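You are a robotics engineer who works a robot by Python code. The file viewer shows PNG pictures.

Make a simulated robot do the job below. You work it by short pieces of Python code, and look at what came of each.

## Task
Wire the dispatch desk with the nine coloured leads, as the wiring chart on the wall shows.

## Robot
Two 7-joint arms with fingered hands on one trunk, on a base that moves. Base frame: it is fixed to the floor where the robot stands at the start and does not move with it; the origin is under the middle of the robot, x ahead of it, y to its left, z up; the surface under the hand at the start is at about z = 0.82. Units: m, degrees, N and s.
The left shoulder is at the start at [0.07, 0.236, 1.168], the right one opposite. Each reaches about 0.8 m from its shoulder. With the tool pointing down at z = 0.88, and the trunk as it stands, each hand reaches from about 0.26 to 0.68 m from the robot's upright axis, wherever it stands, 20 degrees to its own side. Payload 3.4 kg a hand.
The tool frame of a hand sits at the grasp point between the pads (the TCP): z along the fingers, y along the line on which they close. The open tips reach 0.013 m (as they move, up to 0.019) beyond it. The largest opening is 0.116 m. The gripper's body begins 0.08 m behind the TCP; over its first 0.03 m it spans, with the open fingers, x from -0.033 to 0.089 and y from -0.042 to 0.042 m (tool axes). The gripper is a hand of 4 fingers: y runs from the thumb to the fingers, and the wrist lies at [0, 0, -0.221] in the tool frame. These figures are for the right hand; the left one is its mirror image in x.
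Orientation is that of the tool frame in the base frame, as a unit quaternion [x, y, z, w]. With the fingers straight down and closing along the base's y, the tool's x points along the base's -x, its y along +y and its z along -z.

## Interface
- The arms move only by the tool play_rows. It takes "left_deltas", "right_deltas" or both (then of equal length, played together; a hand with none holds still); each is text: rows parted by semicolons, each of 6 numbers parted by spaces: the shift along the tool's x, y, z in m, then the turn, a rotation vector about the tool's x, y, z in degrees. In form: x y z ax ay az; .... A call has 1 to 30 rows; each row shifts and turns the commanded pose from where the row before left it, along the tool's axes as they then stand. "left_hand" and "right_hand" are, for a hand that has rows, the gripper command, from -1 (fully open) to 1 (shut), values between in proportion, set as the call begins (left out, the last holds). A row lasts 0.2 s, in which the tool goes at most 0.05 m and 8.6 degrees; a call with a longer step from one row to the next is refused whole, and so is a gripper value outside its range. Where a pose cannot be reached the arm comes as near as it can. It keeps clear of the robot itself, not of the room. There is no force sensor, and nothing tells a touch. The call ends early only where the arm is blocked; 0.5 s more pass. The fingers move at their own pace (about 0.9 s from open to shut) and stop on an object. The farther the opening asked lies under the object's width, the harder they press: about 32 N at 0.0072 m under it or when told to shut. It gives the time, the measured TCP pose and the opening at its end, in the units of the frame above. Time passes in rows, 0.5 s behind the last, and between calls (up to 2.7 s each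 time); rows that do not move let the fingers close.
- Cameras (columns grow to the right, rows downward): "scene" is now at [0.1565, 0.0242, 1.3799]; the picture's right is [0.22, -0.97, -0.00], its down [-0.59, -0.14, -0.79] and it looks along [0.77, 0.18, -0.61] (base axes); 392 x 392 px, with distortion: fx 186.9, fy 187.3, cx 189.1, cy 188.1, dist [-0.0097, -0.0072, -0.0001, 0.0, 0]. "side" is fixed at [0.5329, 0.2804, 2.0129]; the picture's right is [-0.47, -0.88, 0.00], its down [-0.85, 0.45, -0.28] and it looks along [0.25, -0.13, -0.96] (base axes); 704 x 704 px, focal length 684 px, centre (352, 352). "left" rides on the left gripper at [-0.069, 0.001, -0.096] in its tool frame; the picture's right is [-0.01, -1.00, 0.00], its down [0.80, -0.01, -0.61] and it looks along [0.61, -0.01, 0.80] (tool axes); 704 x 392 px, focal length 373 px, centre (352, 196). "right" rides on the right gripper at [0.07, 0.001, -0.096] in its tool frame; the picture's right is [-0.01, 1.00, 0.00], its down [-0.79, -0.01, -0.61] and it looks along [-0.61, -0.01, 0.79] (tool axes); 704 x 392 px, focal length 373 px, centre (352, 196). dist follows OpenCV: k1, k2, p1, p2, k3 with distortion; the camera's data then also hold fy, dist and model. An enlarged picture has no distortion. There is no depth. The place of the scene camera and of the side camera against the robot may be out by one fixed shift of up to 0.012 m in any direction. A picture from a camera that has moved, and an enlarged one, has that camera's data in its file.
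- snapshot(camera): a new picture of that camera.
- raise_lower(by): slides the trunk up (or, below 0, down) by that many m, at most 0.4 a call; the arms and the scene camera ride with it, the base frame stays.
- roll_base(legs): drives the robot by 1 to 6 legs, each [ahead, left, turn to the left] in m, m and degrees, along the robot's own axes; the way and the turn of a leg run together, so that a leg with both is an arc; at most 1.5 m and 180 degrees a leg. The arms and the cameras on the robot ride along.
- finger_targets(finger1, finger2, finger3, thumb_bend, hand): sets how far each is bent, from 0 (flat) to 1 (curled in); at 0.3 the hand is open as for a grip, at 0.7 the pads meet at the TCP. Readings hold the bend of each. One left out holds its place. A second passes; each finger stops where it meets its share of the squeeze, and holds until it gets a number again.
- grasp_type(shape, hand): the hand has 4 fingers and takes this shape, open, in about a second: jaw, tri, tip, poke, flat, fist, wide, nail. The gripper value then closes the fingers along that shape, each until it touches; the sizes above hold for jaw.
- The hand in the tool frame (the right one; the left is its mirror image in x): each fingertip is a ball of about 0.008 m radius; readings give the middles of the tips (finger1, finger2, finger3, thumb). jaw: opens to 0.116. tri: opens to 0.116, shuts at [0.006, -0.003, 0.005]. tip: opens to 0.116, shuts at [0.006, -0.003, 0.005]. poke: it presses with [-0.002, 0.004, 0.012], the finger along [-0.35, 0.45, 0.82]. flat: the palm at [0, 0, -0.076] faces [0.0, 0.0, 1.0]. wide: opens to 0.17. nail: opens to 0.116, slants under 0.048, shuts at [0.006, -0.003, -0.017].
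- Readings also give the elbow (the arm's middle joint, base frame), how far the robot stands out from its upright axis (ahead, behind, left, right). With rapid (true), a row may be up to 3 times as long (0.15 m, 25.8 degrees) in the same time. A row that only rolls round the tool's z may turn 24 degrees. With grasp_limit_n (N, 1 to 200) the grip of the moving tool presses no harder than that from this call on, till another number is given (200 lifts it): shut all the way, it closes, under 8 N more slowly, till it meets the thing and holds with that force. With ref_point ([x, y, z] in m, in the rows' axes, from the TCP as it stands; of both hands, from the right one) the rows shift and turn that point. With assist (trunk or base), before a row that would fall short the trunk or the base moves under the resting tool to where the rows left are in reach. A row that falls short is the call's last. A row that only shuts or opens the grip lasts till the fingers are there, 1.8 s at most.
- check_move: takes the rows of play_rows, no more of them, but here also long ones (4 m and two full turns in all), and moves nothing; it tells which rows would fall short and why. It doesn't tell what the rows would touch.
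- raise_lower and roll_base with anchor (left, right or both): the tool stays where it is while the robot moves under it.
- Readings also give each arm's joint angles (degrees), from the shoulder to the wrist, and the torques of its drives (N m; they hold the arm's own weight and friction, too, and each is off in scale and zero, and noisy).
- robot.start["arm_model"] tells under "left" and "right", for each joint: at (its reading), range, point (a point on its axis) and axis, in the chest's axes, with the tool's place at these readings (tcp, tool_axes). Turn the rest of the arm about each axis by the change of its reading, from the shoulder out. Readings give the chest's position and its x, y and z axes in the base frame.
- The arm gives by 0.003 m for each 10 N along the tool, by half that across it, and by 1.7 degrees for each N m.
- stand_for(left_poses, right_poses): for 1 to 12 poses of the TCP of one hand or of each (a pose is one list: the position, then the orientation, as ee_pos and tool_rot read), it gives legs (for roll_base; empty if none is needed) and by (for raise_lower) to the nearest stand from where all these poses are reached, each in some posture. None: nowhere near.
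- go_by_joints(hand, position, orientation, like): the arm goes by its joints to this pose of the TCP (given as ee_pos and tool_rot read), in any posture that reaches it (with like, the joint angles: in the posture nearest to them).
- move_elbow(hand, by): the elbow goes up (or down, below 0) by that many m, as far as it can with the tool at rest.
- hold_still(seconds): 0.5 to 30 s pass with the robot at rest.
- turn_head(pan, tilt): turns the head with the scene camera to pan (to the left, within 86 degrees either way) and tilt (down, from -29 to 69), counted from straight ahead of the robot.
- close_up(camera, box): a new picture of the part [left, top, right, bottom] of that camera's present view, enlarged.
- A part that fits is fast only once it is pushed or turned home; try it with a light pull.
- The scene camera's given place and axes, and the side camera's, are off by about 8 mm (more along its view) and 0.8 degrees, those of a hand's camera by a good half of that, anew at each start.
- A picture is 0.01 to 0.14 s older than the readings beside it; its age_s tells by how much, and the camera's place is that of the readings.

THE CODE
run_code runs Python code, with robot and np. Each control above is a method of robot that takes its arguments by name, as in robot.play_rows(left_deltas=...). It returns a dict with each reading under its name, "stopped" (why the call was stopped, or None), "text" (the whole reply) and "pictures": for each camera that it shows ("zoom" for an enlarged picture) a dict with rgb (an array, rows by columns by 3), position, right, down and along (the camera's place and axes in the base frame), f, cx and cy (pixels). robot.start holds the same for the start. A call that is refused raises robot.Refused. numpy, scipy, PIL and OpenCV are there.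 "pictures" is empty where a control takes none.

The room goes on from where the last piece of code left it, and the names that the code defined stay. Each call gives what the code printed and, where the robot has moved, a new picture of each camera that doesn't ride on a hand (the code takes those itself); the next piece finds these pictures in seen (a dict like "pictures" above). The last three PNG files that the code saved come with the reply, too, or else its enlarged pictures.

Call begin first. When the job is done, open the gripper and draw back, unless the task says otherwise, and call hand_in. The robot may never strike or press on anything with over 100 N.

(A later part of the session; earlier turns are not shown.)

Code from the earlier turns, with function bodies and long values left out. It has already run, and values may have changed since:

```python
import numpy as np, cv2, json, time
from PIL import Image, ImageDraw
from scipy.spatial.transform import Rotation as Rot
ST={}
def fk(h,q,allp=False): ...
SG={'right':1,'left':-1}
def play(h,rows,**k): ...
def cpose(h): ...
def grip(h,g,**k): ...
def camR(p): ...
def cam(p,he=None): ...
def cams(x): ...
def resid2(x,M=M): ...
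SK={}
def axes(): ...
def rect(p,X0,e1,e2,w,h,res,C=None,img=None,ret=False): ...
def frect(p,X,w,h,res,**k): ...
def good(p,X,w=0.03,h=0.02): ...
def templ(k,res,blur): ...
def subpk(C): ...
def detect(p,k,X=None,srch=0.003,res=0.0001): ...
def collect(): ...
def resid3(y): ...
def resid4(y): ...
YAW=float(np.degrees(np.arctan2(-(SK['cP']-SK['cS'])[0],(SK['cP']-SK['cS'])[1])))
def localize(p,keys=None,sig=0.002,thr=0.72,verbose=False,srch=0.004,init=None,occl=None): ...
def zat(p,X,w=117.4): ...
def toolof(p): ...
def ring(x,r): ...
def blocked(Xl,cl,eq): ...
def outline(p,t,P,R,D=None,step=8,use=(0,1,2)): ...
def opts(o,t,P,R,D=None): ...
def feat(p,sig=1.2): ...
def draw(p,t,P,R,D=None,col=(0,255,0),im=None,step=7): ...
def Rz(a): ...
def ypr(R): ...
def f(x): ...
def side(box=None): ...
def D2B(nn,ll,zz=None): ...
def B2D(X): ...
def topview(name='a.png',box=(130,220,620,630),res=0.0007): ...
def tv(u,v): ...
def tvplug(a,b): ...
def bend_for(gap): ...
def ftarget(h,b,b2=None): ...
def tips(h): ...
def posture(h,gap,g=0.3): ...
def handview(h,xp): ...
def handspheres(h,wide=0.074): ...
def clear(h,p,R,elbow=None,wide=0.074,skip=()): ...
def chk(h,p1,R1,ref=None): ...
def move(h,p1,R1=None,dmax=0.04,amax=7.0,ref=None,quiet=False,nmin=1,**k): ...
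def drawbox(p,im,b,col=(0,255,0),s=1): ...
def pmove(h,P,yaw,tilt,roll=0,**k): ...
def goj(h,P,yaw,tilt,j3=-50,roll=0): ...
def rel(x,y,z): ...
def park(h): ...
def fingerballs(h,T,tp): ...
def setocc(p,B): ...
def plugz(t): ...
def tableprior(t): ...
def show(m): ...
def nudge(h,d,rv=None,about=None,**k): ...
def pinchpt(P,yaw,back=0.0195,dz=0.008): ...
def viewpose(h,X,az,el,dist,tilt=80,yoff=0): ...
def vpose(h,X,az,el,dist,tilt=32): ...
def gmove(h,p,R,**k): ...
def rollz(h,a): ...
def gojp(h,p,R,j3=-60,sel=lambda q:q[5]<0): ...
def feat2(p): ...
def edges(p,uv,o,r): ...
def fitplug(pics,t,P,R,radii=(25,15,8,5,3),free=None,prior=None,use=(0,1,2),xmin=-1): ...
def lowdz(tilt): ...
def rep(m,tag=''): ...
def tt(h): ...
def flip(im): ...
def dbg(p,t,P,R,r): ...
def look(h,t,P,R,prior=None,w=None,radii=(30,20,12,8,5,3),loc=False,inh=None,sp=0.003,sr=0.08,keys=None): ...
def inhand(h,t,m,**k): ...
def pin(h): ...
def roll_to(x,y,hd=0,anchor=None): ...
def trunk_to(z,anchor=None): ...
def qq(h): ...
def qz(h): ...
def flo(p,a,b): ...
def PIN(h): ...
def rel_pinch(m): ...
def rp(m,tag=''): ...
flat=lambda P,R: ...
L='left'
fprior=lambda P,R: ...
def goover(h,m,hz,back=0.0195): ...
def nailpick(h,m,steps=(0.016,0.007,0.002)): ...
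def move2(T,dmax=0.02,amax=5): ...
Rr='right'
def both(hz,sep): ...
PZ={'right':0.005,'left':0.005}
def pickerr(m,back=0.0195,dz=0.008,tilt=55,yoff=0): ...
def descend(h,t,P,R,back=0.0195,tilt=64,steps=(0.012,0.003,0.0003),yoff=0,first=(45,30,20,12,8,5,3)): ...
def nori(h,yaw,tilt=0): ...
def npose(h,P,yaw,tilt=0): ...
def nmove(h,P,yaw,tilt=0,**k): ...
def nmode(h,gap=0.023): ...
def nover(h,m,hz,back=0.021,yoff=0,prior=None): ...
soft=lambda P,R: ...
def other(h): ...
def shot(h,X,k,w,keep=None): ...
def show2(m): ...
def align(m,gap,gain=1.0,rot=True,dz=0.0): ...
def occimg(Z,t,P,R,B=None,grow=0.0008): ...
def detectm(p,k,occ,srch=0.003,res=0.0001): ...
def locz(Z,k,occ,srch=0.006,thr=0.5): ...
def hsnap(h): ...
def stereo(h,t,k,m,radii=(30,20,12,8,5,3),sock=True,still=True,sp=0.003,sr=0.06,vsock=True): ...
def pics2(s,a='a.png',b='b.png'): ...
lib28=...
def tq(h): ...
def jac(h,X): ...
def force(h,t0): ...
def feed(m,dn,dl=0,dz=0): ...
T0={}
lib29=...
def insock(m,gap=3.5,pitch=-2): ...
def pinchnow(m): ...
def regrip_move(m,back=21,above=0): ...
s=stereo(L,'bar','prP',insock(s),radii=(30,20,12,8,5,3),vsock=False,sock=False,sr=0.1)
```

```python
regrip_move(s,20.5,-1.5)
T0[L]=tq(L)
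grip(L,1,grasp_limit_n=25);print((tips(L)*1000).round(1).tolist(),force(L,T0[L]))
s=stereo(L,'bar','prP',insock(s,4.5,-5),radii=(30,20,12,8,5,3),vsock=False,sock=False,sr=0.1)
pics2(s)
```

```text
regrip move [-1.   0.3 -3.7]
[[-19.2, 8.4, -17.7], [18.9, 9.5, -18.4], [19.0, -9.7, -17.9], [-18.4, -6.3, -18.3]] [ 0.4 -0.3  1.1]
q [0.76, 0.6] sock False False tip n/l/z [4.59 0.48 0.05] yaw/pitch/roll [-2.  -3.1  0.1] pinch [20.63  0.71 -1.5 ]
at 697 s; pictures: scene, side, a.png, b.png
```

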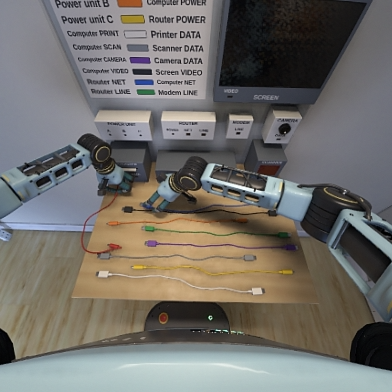

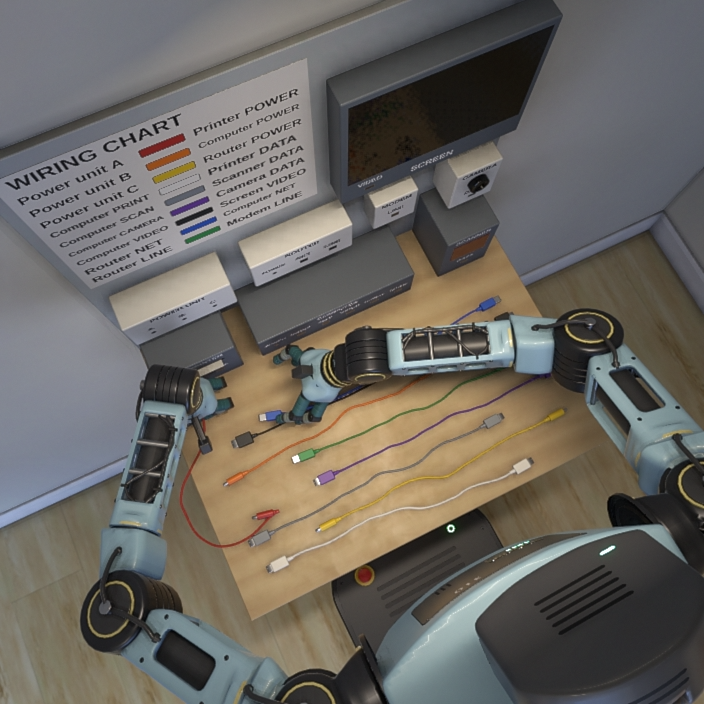

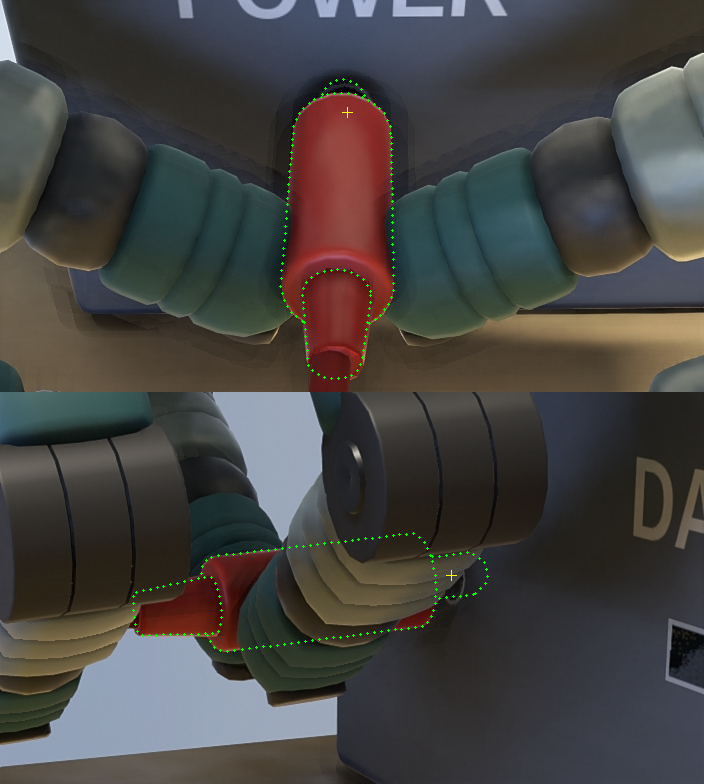

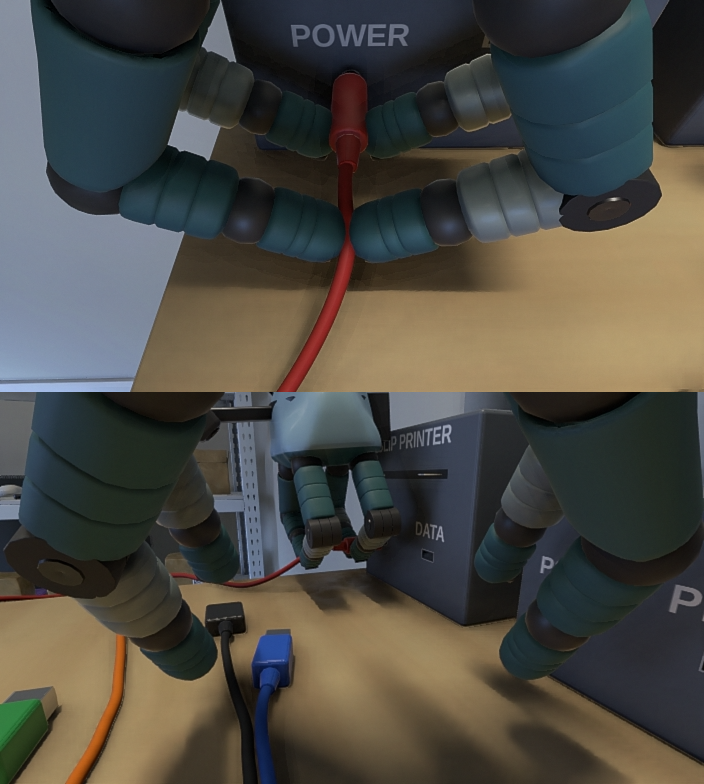

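```python
feed(s,0,-0.4,0.8)
for i_ in range(6):
    feed(s,2,0,0)
    s=stereo(L,'bar','prP',s,radii=(12,8,5,3),vsock=False,sock=False)
    if force(L,T0[L])[0]>22: break
pics2(s)
```

```text
fed 0 moved [-0.1 -0.1  0.5] F [-0.   0.2  3.3]
  fed 2 moved [ 0.4 -0.1 -0.2] F [ 5.8 -0.5  1.4]
q [0.77, 0.47] sock False False tip n/l/z [ 5.12  0.51 -0.14] yaw/pitch/roll [-1.5 -3.1  0.1] pinch [20.84  0.7  -1.16]
  fed 2 moved [ 1.8  1.  -1.1] F [ 8.  -0.4  3.4]
q [0.81, 0.33] sock False False tip n/l/z [ 4.46  0.69 -0.59] yaw/pitch/roll [-1.3 -3.6  0.1] pinch [20.42  0.39 -1.89]
  fed 2 moved [-0.2 -0.3  0.2] F [11.3 -0.2  3.6]
q [0.8, 0.48] sock False False tip n/l/z [ 7.64  0.42 -0.3 ] yaw/pitch/roll [-1.6 -3.2  0.1] pinch [19.42  0.45 -2.47]
  fed 2 moved [ 0.4  0.5 -1. ] F [ 8.5 -0.4  3.1]
q [0.73, 0.32] sock False False tip n/l/z [ 8.89 -0.5  -0.08] yaw/pitch/roll [-1.5 -3.3  0.2] pinch [19.78  0.5  -2.21]
  fed 2 moved [ 1.2 -0.6  0.3] F [12.9  0.1  2.2]
q [0.75, 0.37] sock False False tip n/l/z [ 9.28 -0.51  0.03] yaw/pitch/roll [-1.4 -3.7  0.3] pinch [19.57  0.51 -2.25]
  fed 2 moved [ 0.3 -0.1  0.2] F [18.3  0.4  3.5]
q [0.73, 0.33] sock False False tip n/l/z [11.81 -0.56  0.4 ] yaw/pitch/roll [-1.  -3.7  0.2] pinch [20.39  0.5  -1.34]
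at 705 s; pictures: scene, side, a.png, b.png
```

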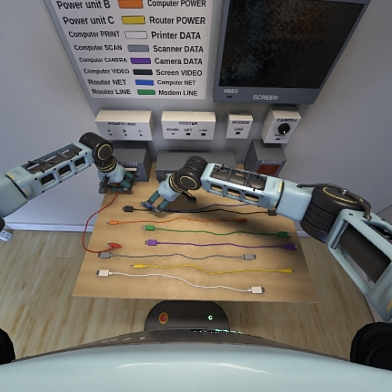

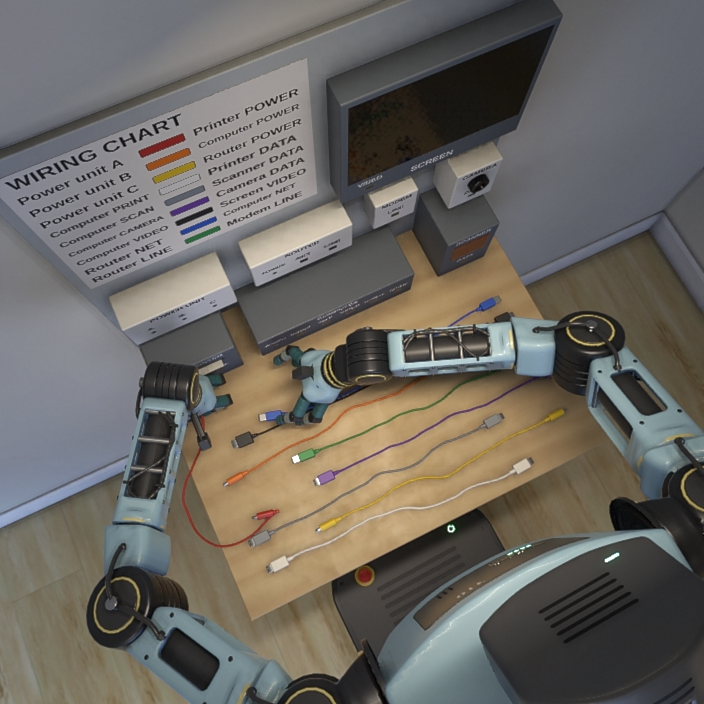

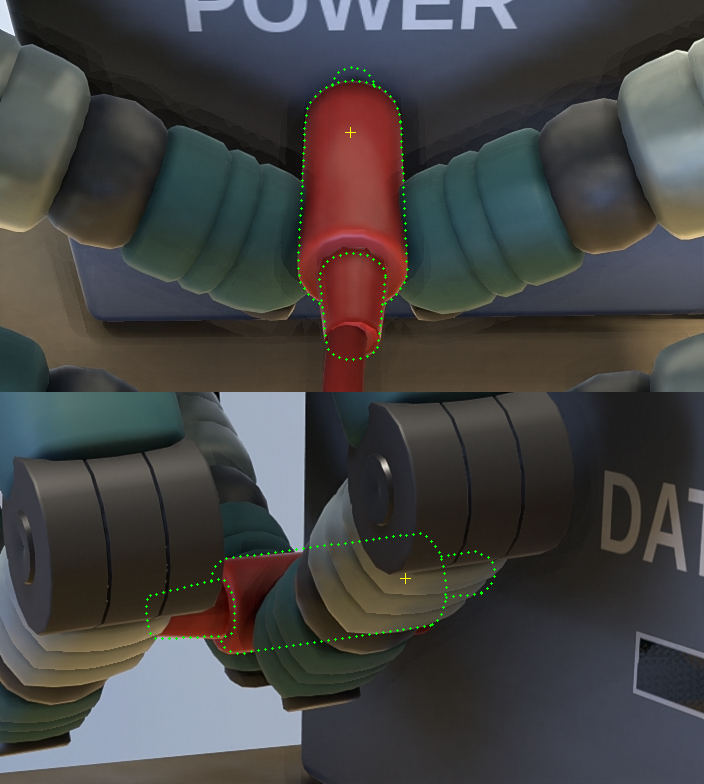

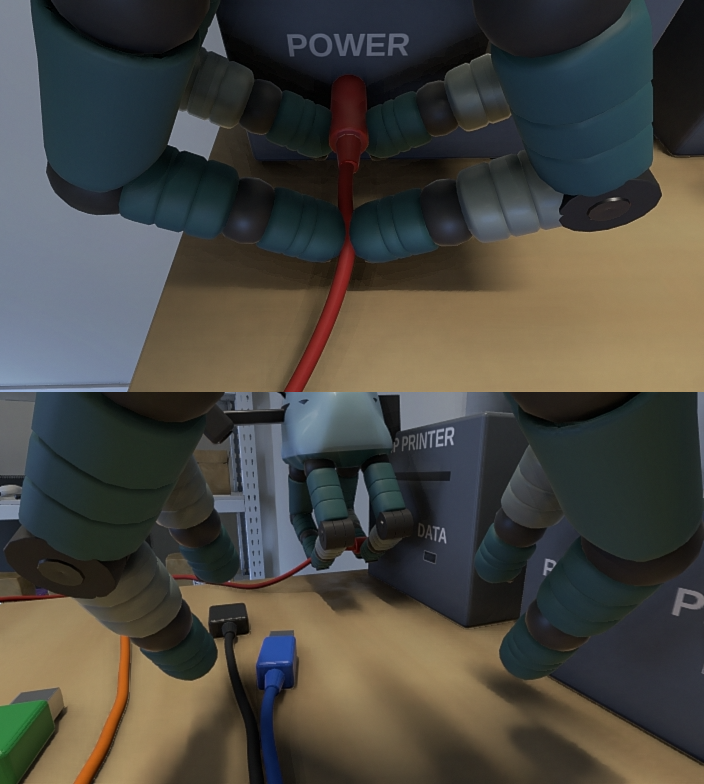

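```python
for i_ in range(7):
    feed(s,-2,0,0)
    if force(L,T0[L])[0]<-3.5: break
s=stereo(L,'bar','prP',s,radii=(12,8,5,3),vsock=False,sock=False)
pics2(s,'c.png',None)
feed(s,1.5)
grip(L,1-2*0.03/0.116,grasp_limit_n=200);play(L,[[0]*6]*2)
n_,l_,z_=axes()
nudge(L,-0.012*n_+0.03*z_,dmax=0.01)
V=hsnap(Rr);Zv=zat(V,SK['prP']-0.015*n_,w=117.4)
A=hsnap(L);Z=zat(A,SK['prP']-0.015*n_,w=200)
Image.fromarray(np.vstack([flip(Z['rgb']),flip(Zv['rgb'])])).save('a.png')
```

```text
fed -2 moved [-0.1 -0.5  0.1] F [12.8 -0.   4.1]
  fed -2 moved [-0.2  0.1  0.1] F [9.6 1.2 3.8]
  fed -2 moved [-0.2 -0.1 -0.1] F [6.5 0.1 2.6]
  fed -2 moved [ 1.1 -0.4 -0.9] F [1.2 0.8 1.6]
  fed -2 moved [-0.4 -0.1 -0. ] F [-3.9  0.3  1.8]
q [0.64, 0.24] sock False False tip n/l/z [10.39 -0.5   0.87] yaw/pitch/roll [-0.4 -4.5  0. ] pinch [20.56  0.21 -1.39]
  fed 1.5 moved [ 0.   0.2 -0. ] F [-3.2  0.6  1.3]
at 712 s; pictures: scene, side, c.png, a.png
```

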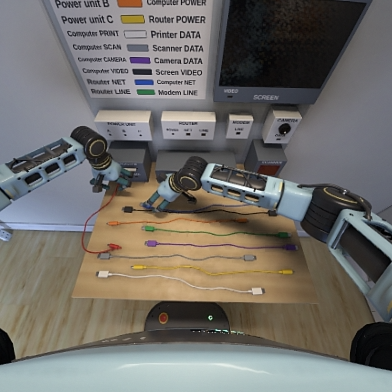

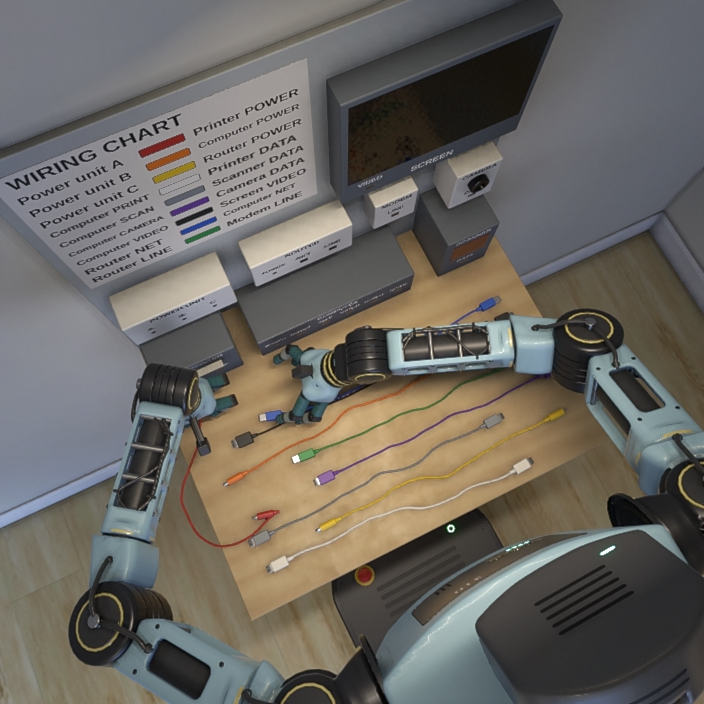

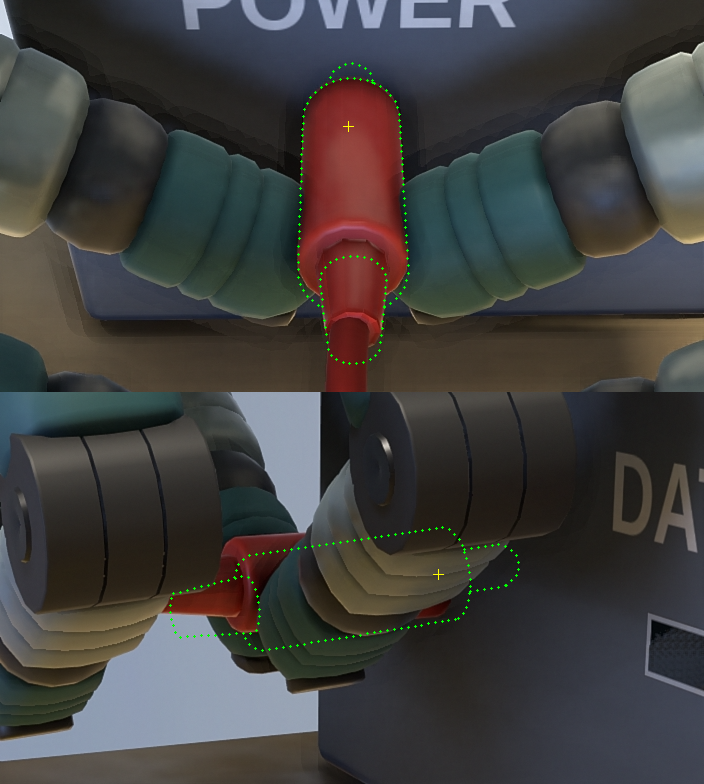

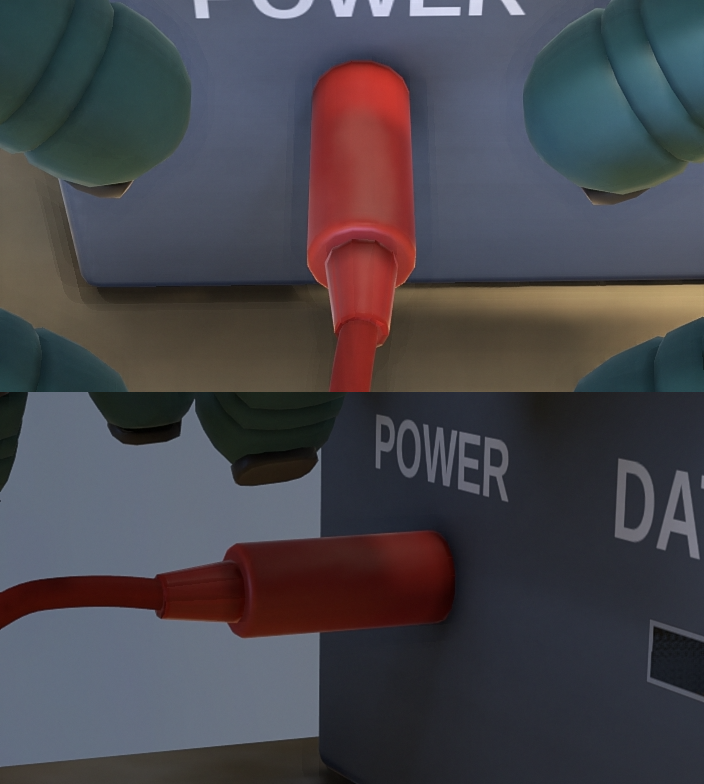

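```python
lib30='''
def seatcheck(k,t,ref,hands=('left','right'),name='a.png'):
    n,l,z=axes();Zs=[]
    for h in hands:
        A=hsnap(h);Zr=zat(A,SK[ref],w=117.4);ok=locz(Zr,ref,np.zeros(Zr['rgb'].shape[:2],np.uint8))
        if 'dc' in Zr: A['dc']=Zr['dc']
        X=SK[k]-0.016*n;Z=zat(A,X,w=max(117.4,0.06*373/np.linalg.norm(X-cam(A)[0])*1.5));Zs.append(Z);print(h,'ref',ok,end=' ')
    R0=Rz(YAW);pr=lambda P,R:np.r_[(P-SK[k])@l/0.0003,(P-SK[k])[2]/0.0003,Rot.from_matrix(R0.T@R).as_rotvec()/0.03]
    P,R,D,q=fitplug(Zs,t,SK[k]-0.001*n,R0,radii=(20,12,8,5,3),prior=pr,use=(0,2))
    d=P-SK[k];print('q',q,'shoulder n/l/z',(np.array([d@n,d@l,d[2]])*1000).round(2),Rot.from_matrix(R0.T@R).as_euler('ZYX',degrees=True).round(1))
    ims=[draw(Z,t,P,R) for Z in Zs];Image.fromarray(np.vstack([flip(i) if Z['down'][2]>0 else i for i,Z in zip(ims,Zs)])).save(name)
'''
open('lib30.py','w').write(lib30);exec(lib30)
seatcheck('prP','bar','prD')
_=topview('b.png')
```

```text
left ref 0.54 right ref 0.72 q [0.86, 0.88] shoulder n/l/z [ 0.3  -0.3   0.02] [-0.7 -0.2 -0. ]
at 712 s; pictures: a.png, b.png
```

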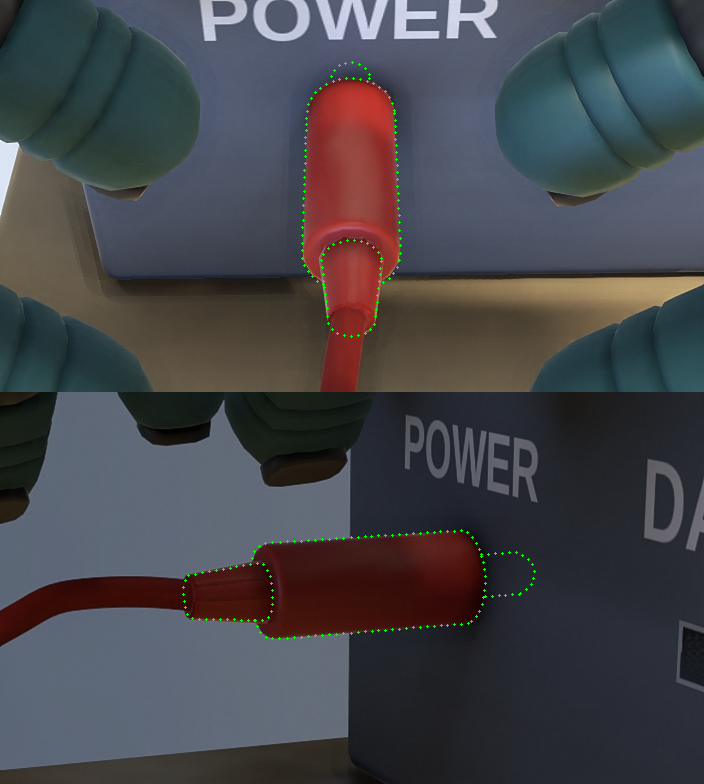

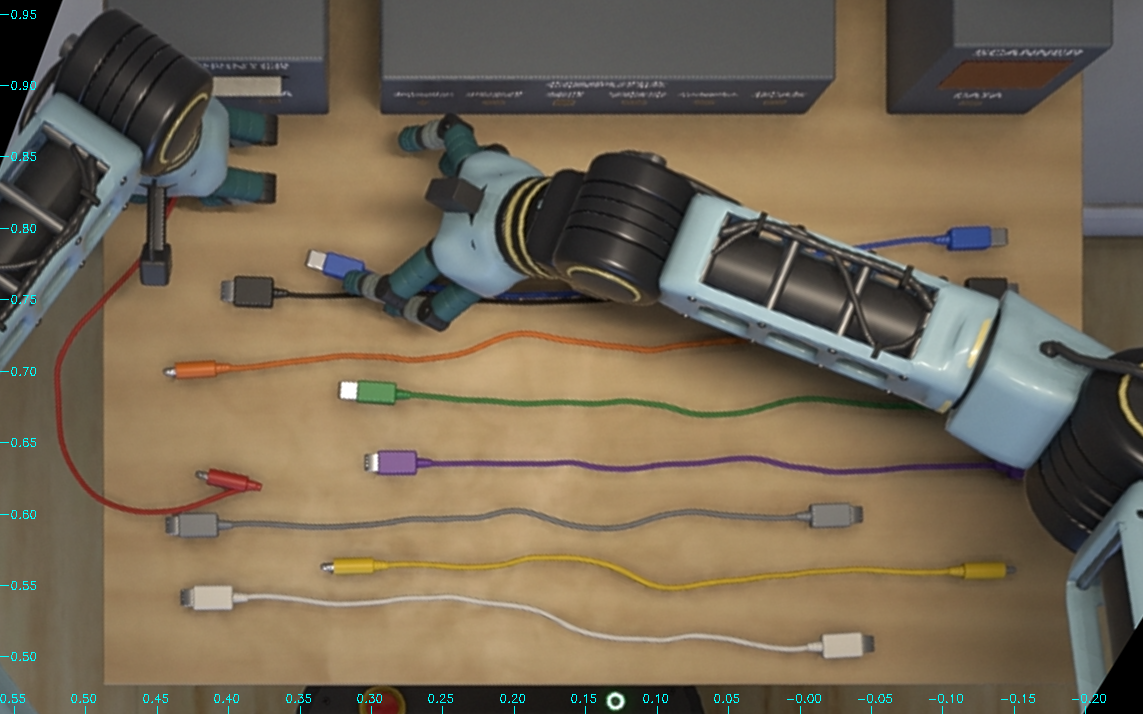

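```python
DONE=['prP']
p_,R_=cpose(Rr);gmove(Rr,p_+[-0.06,-0.10,0.12],R_)
p_,R_=cpose(L);gmove(L,p_+[-0.03,0,0.04],R_)
P,yw=tvplug((210,477),(248,484));print(P,yw,B2D(P))
nmode(L,0.021)
G=P-0.016*Rz(yw)[:,0]+0.038*Rz(yw)[:,0];G[2]=plugz('bar')+0.045
nmove(L,[G[0]+0.06,G[1],G[2]+0.04],30)
nmove(L,G,yw)
P[2]=plugz('bar')
m=look(L,'bar',P,Rz(yw),tableprior('bar'),radii=(45,30,20,12,8,5,3),w=200);rp(m)
Image.fromarray(np.vstack([m['A']['rgb'],show(m)])).save('a.png')
```

```text
right err mm [0.3 1.4 2.1] deg [ 0.1  0.  -0.1] q [63, 43, -76, 119, 66, -59, -83] elbow [ 0.57 -0.25  1.15]
left err mm [ 0.   1.4 -2. ] deg [-0.   0.1 -0. ] q [62, 52, -74, 96, 70, -82, -52] elbow [0.55 0.58 1.16]
[0.6434 0.3844 0.8239] 77.00515013839552 [0.6256 0.4127 0.8239]
tips [[-18.7, 18.1, -17.4], [19.6, 18.5, -18.2], [18.9, -18.1, -18.2], [-19.0, -19.2, -17.3]]
left err mm [-0.2  2.7 -1.6] deg [-0.1  0.1 -0. ] q [52, 67, -72, 122, 68, -83, -5] elbow [0.49 0.62 1.16]
left err mm [-1.   2.8 -1.9] deg [-0.3 -0.2 -0.2] q [43, 69, -74, 128, 60, -78, 48] elbow [0.48 0.63 1.15]
 q [0.77] P [0.6453 0.3867 0.8231] ypr [75.1  -0.13 -0.03] pinch back/side/above [-16.44   1.64  47.27] tips [[18.5, -18.2], [-18.1, -18.2]]
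at 721 s; pictures: scene, side, a.png
```

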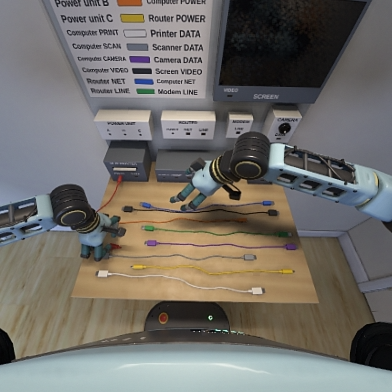

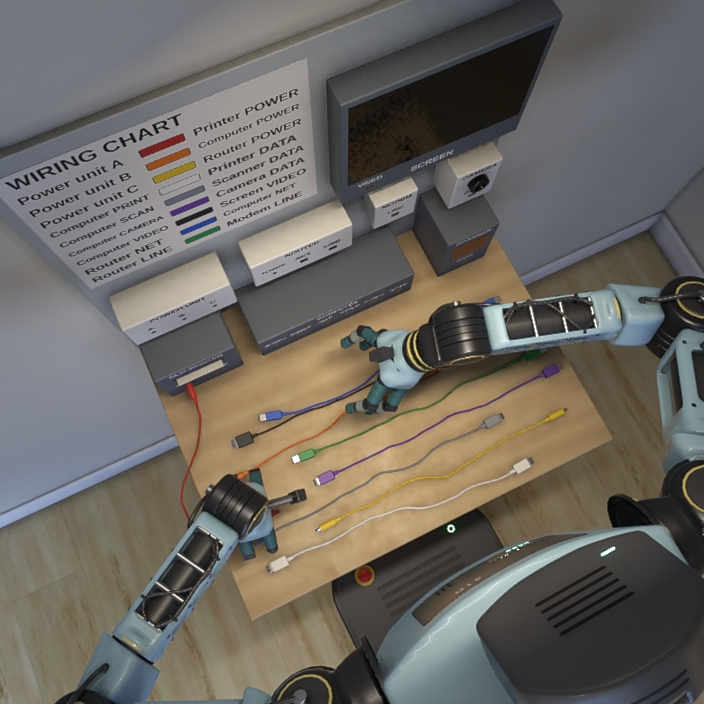

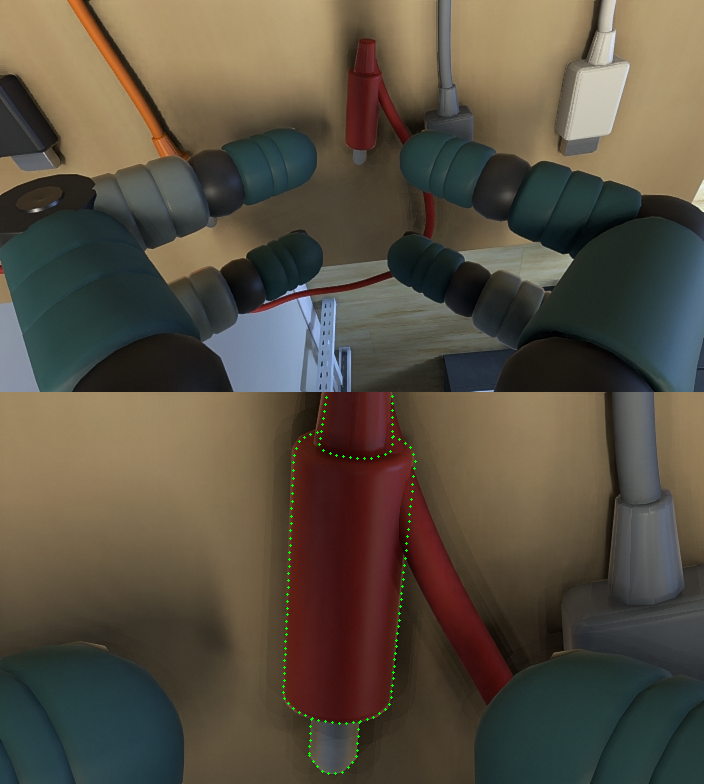

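```python
lib31='''
def RPIN(h): return np.array([0.019*SG[h],0,PZ[h]])
def rover(h,m,hz,back=0.015,tilt=12,prior=None):
    """rear (camera side) pair over the plug"""
    p,R=m['T'];yw=ypr(m['R'])[0];G=m['P']-back*m['R'][:,0]+[0,0,hz]
    tp=np.array(m['A']['tips']);c=RPIN(h)+[0,tp[[0,3],1].mean(),0];pc,Rc=cpose(h)
    nudge(h,G-(p+R@c),Rot.from_matrix(nori(h,yw,tilt)@R.T).as_rotvec(),about=pc+Rc@c,dmax=0.008)
    m=look(h,m['t'],m['P'],m['R'],prior or tableprior(m['t']),radii=(20,12,8,5,3));p,R=m['T'];d=m['R'].T@(p+R@c-m['P'])
    print('q',m['q'],'rear pinch fwd/left/up',(d*1000).round(1));return m
def lookpic(m,name='a.png'):
    f=flip if m['A']['down'][2]>0 or True else (lambda x:x)
    Image.fromarray(np.vstack([f(m['A']['rgb']),f(cv2.resize(show(m),(704,392)))])).save(name)
'''
open('lib31.py','w').write(lib31);exec(lib31)
print(SG,RPIN(L),PIN(L))
for hz in (0.02,0.009,0.003):
    m=rover(L,m,hz)
lookpic(m)
```

```text
{'right': 1, 'left': -1} [-0.019  0.    -0.018] [ 0.019  0.    -0.018]
q [0.88] rear pinch fwd/left/up [-15.2   1.1  18.6]
q [0.93] rear pinch fwd/left/up [-14.6   1.    8.6]
q [0.97] rear pinch fwd/left/up [-14.1   0.7   4.7]
at 725 s; pictures: scene, side, a.png
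```

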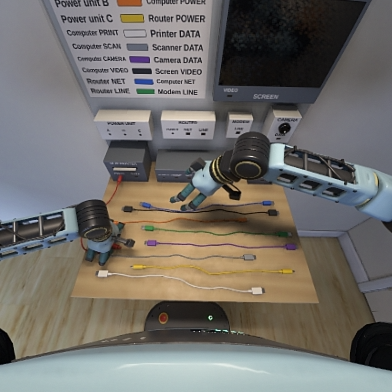

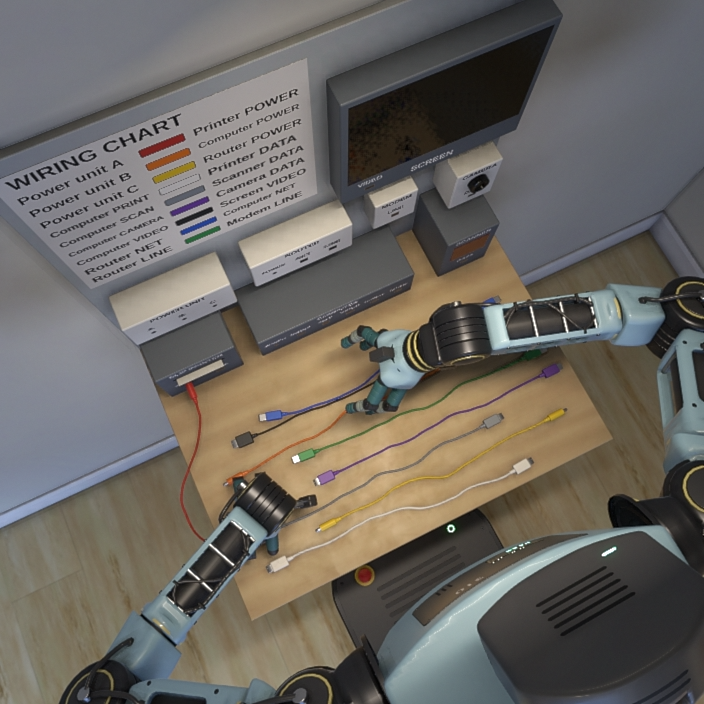

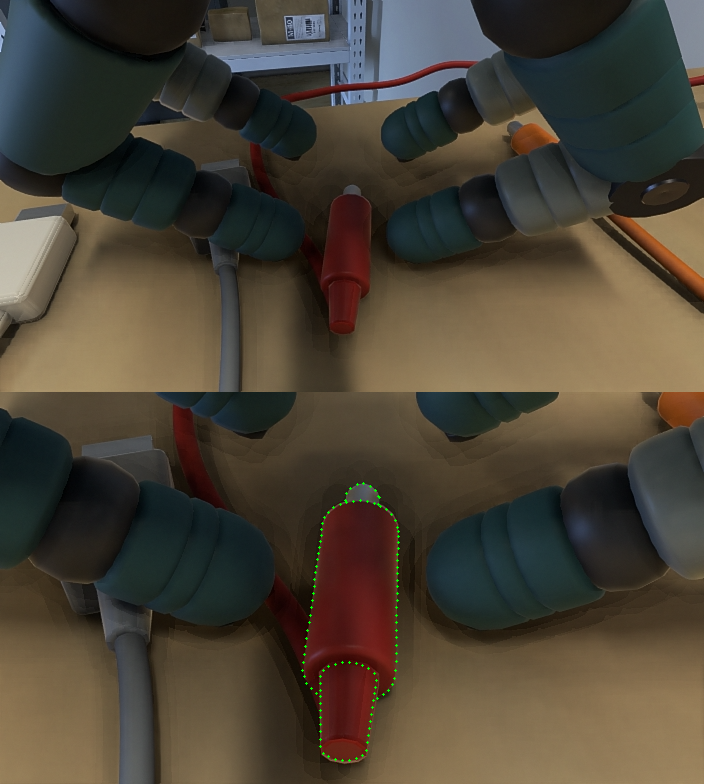

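```python
grip(L,1,grasp_limit_n=5);print((tips(L)*1000).round(1).tolist())
p_,R_=cpose(L);c0=p_+R_@RPIN(L)
nudge(L,[0,0,0.012],dmax=0.006)
m=inhand(L,'bar',m,radii=(20,12,8,5,3));print(m['q'],ypr(m['R']))
def rmove(h,P,yaw,tilt,**k):
    R=nori(h,yaw,tilt);return gmove(h,np.array(P)-R@RPIN(h),R,ref=RPIN(h),**k)
rmove(L,D2B(0.645,0.39,c0[2]+0.012),10,12,dmax=0.01,amax=6)
m=inhand(L,'bar',m,radii=(20,12,8,5,3));print(m['q'],ypr(m['R']));lookpic(m,'b.png')
rmove(L,D2B(0.657,0.383,c0[2]+0.012),-55,12,dmax=0.01,amax=6)
m=inhand(L,'bar',m,radii=(20,12,8,5,3));print(m['q'],ypr(m['R']))
lookpic(m)
```

```text
[[-19.0, 15.6, -18.7], [19.2, 9.6, -17.2], [18.6, -10.6, -16.3], [-18.9, -10.0, -17.5]]
[0.57] [71.07 -1.43  0.02]
left err mm [ 0.4  2.  -1.3] deg [-0.1  0.1 -0. ] q [50, 62, -87, 124, 42, -72, -9] elbow [0.5  0.61 1.15]
[0.64] [ 9.09 -2.89 -0.04]
left err mm [ 0.   2.6 -3. ] deg [-0.  -0.2  0.1] q [58, 63, -94, 120, 58, -59, -80] elbow [0.51 0.61 1.16]
[0.66] [-55.43  -2.89  -0.11]
at 733 s; pictures: scene, side, b.png, a.png
```

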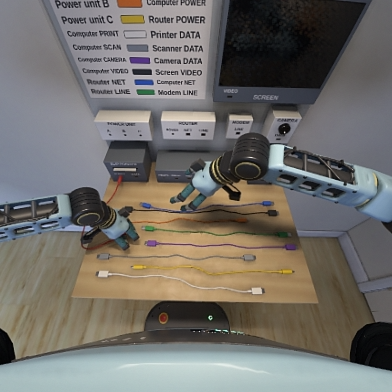

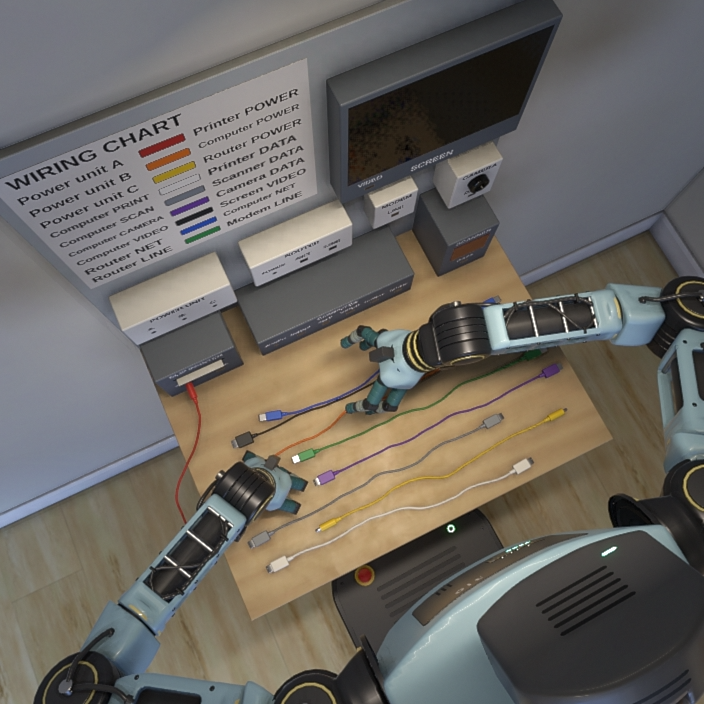

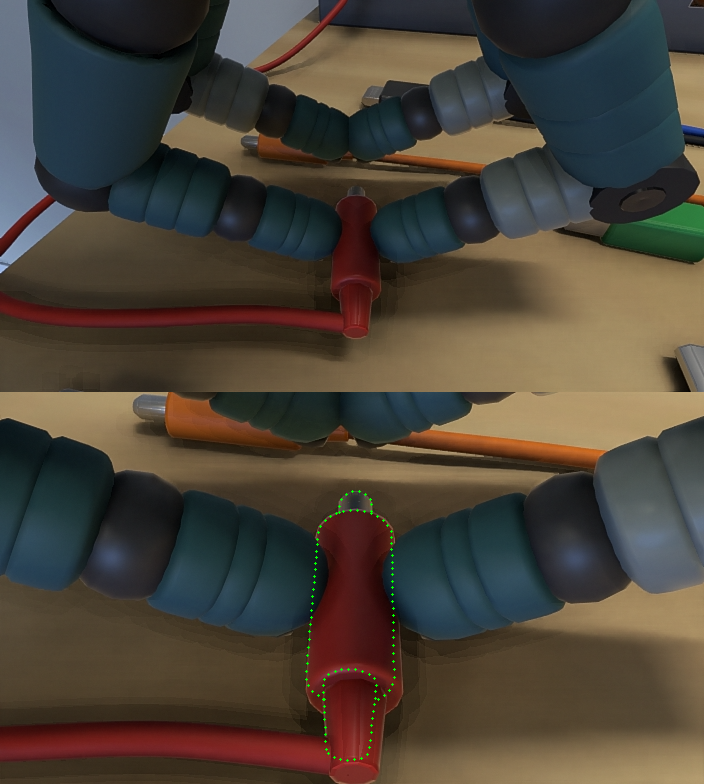

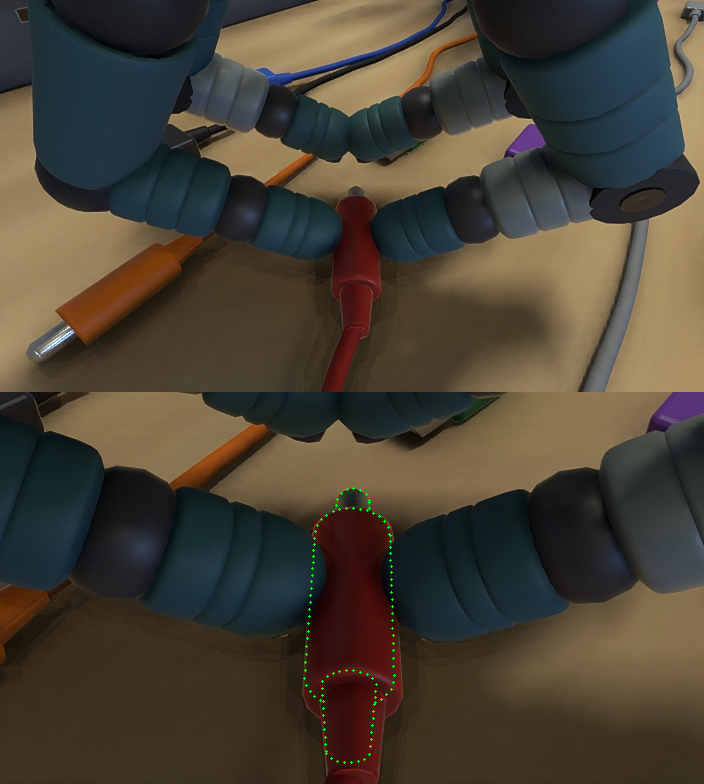

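```python
nudge(L,[0,0,-0.0105],dmax=0.006)
grip(L,1-2*0.021/0.116,grasp_limit_n=200)
m=inhand(L,'bar',m,radii=(30,20,12,8,5,3))
m=look(L,'bar',m['P'],Rz(ypr(m['R'])[0]),tableprior('bar'),radii=(30,20,12,8,5,3));rp(m)
nudge(L,[0,0,0.02],dmax=0.01)
m=look(L,'bar',m['P'],m['R'],tableprior('bar'),radii=(30,20,12,8,5,3));rp(m)
for hz in (0.02,0.008,0.002):
    m=nover(L,m,hz)
lookpic(m)
```

```text
q [0.32] P [0.6801 0.3371 0.8253] ypr [-37.7    0.04  -0.  ] pinch back/side/above [-22.37   5.36  13.08] tips [[18.9, -16.9], [-19.3, -16.7]]
 q [0.86] P [0.6758 0.3404 0.8245] ypr [-37.66   0.16   0.  ] pinch back/side/above [-29.43   5.03  33.37] tips [[18.9, -16.9], [-19.3, -16.7]]
 q [0.84] P [0.6749 0.341  0.8252] ypr [-37.71  -0.19   0.  ] pinch back/side/above [20.6   0.42 17.9 ] tips [[18.9, -16.9], [-19.3, -16.7]]
 q [0.79] P [0.6769 0.343  0.8239] ypr [-37.51  -0.28   0.01] pinch back/side/above [22.25  1.29  6.94] tips [[18.9, -16.9], [-19.3, -16.7]]
 q [0.85] P [0.6752 0.3427 0.8247] ypr [-37.76  -0.27   0.01] pinch back/side/above [20.92 -1.59  5.12] tips [[18.0, -17.2], [-18.9, -16.7]]
at 743 s; pictures: scene, side, a.png
```

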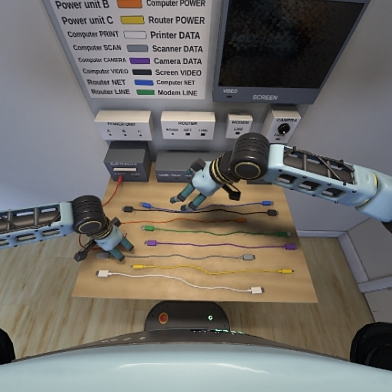

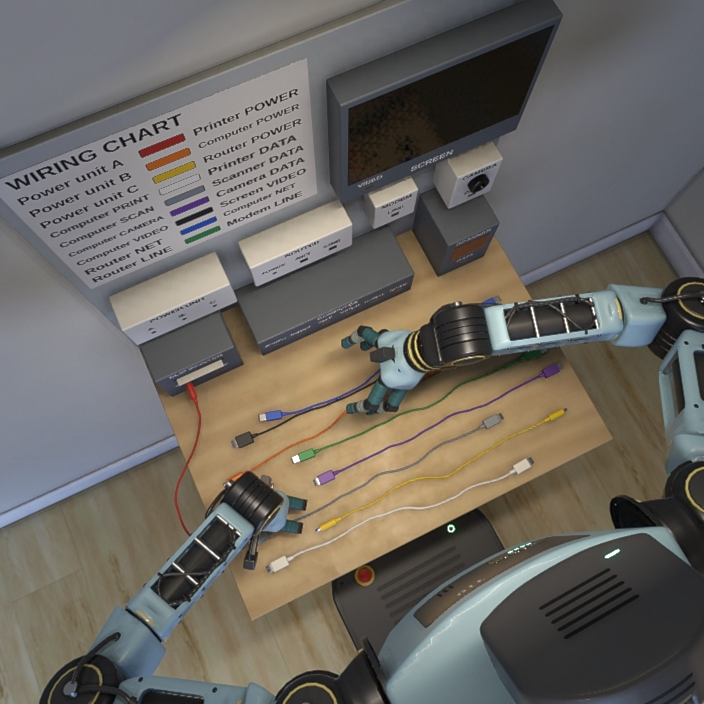

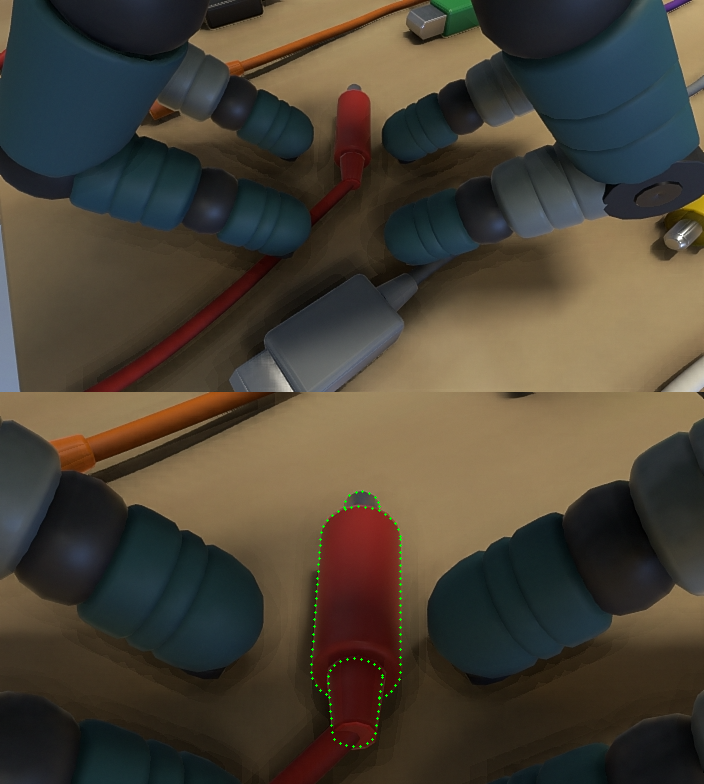

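```python
nudge(L,[0,0,0.010],dmax=0.006)
m=look(L,'bar',m['P'],m['R'],tableprior('bar'),radii=(30,20,12,8,5,3));rp(m)
for hz in (0.012,0.0025):
    m=nover(L,m,hz,yoff=-15)
lookpic(m)
```

```text
q [0.84] P [0.6754 0.3453 0.8245] ypr [-38.03  -0.31   0.  ] pinch back/side/above [19.99  0.7   9.98] tips [[19.4, -17.5], [-18.2, -17.4]]
 q [0.1] P [0.675  0.3458 0.8247] ypr [-39.79   0.02   0.  ] pinch back/side/above [19.47  2.51 13.11] tips [[19.4, -17.5], [-18.2, -17.4]]
 q [0.08] P [0.6741 0.3473 0.8245] ypr [-41.17   0.06   0.  ] pinch back/side/above [18.37  1.24  4.12] tips [[18.3, -16.9], [-18.2, -17.4]]
at 749 s; pictures: scene, side, a.png
```

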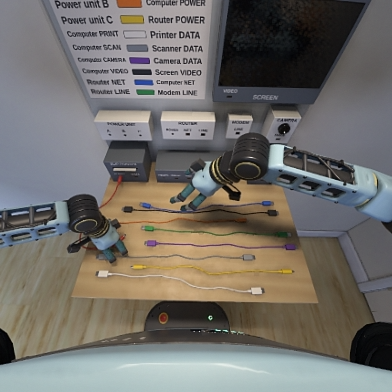

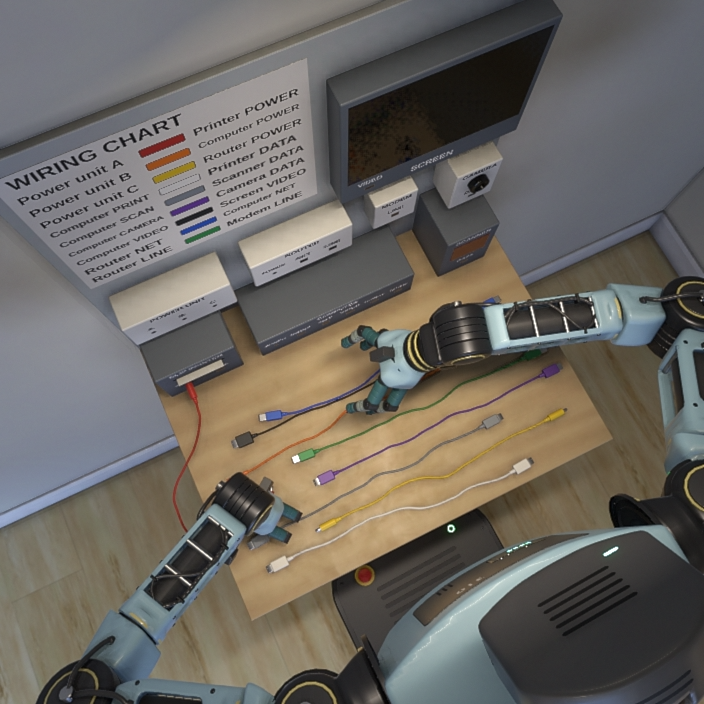

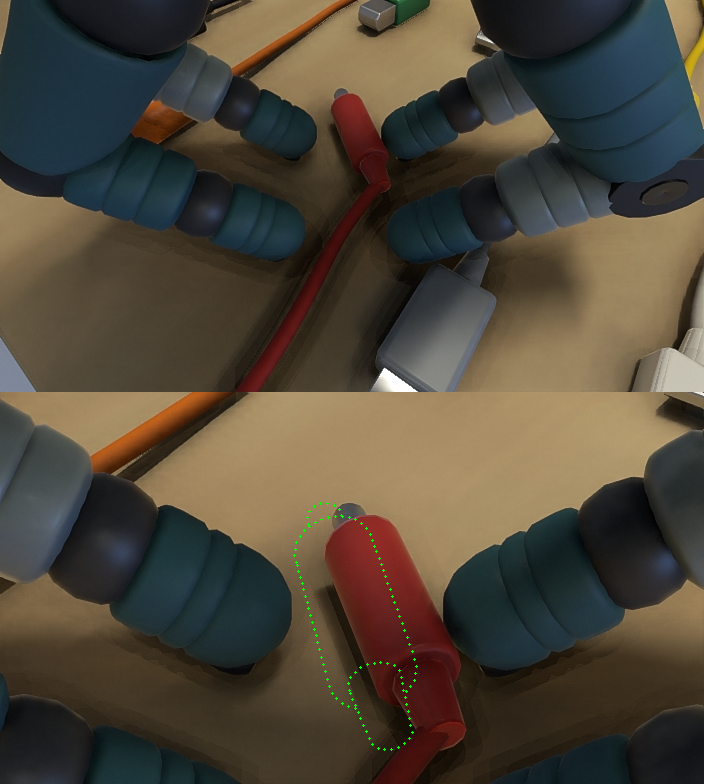

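```python
p_,R_=cpose(L);fw=-R_[:,0]*SG[L]
nudge(L,0.002*fw,dmax=0.006)
grip(L,1,grasp_limit_n=5);print((tips(L)*1000).round(1).tolist())
nudge(L,[0,0,0.016],dmax=0.006)
def nominal(h,t,back=0.021,above=0.0035):
    Rt=nori(h,0).T;return dict(Pt=PIN(h)+Rt@np.array([back,0,-above]),Rt=Rt)
m=inhand(L,'bar',nominal(L,'bar'),radii=(40,30,20,12,8,5,3));rp(m)
lookpic(m)
```

```text
[[-18.8, 9.0, -17.4], [19.0, 13.7, -16.9], [19.8, -12.9, -16.6], [-17.7, -8.9, -18.1]]
 q [0.87] P [0.6733 0.3461 0.839 ] ypr [-42.25  -0.46   0.08] pinch back/side/above [17.49 -0.22  4.57] tips [[12.0, -18.4], [-12.6, -17.7]]
at 752 s; pictures: scene, side, a.png
```

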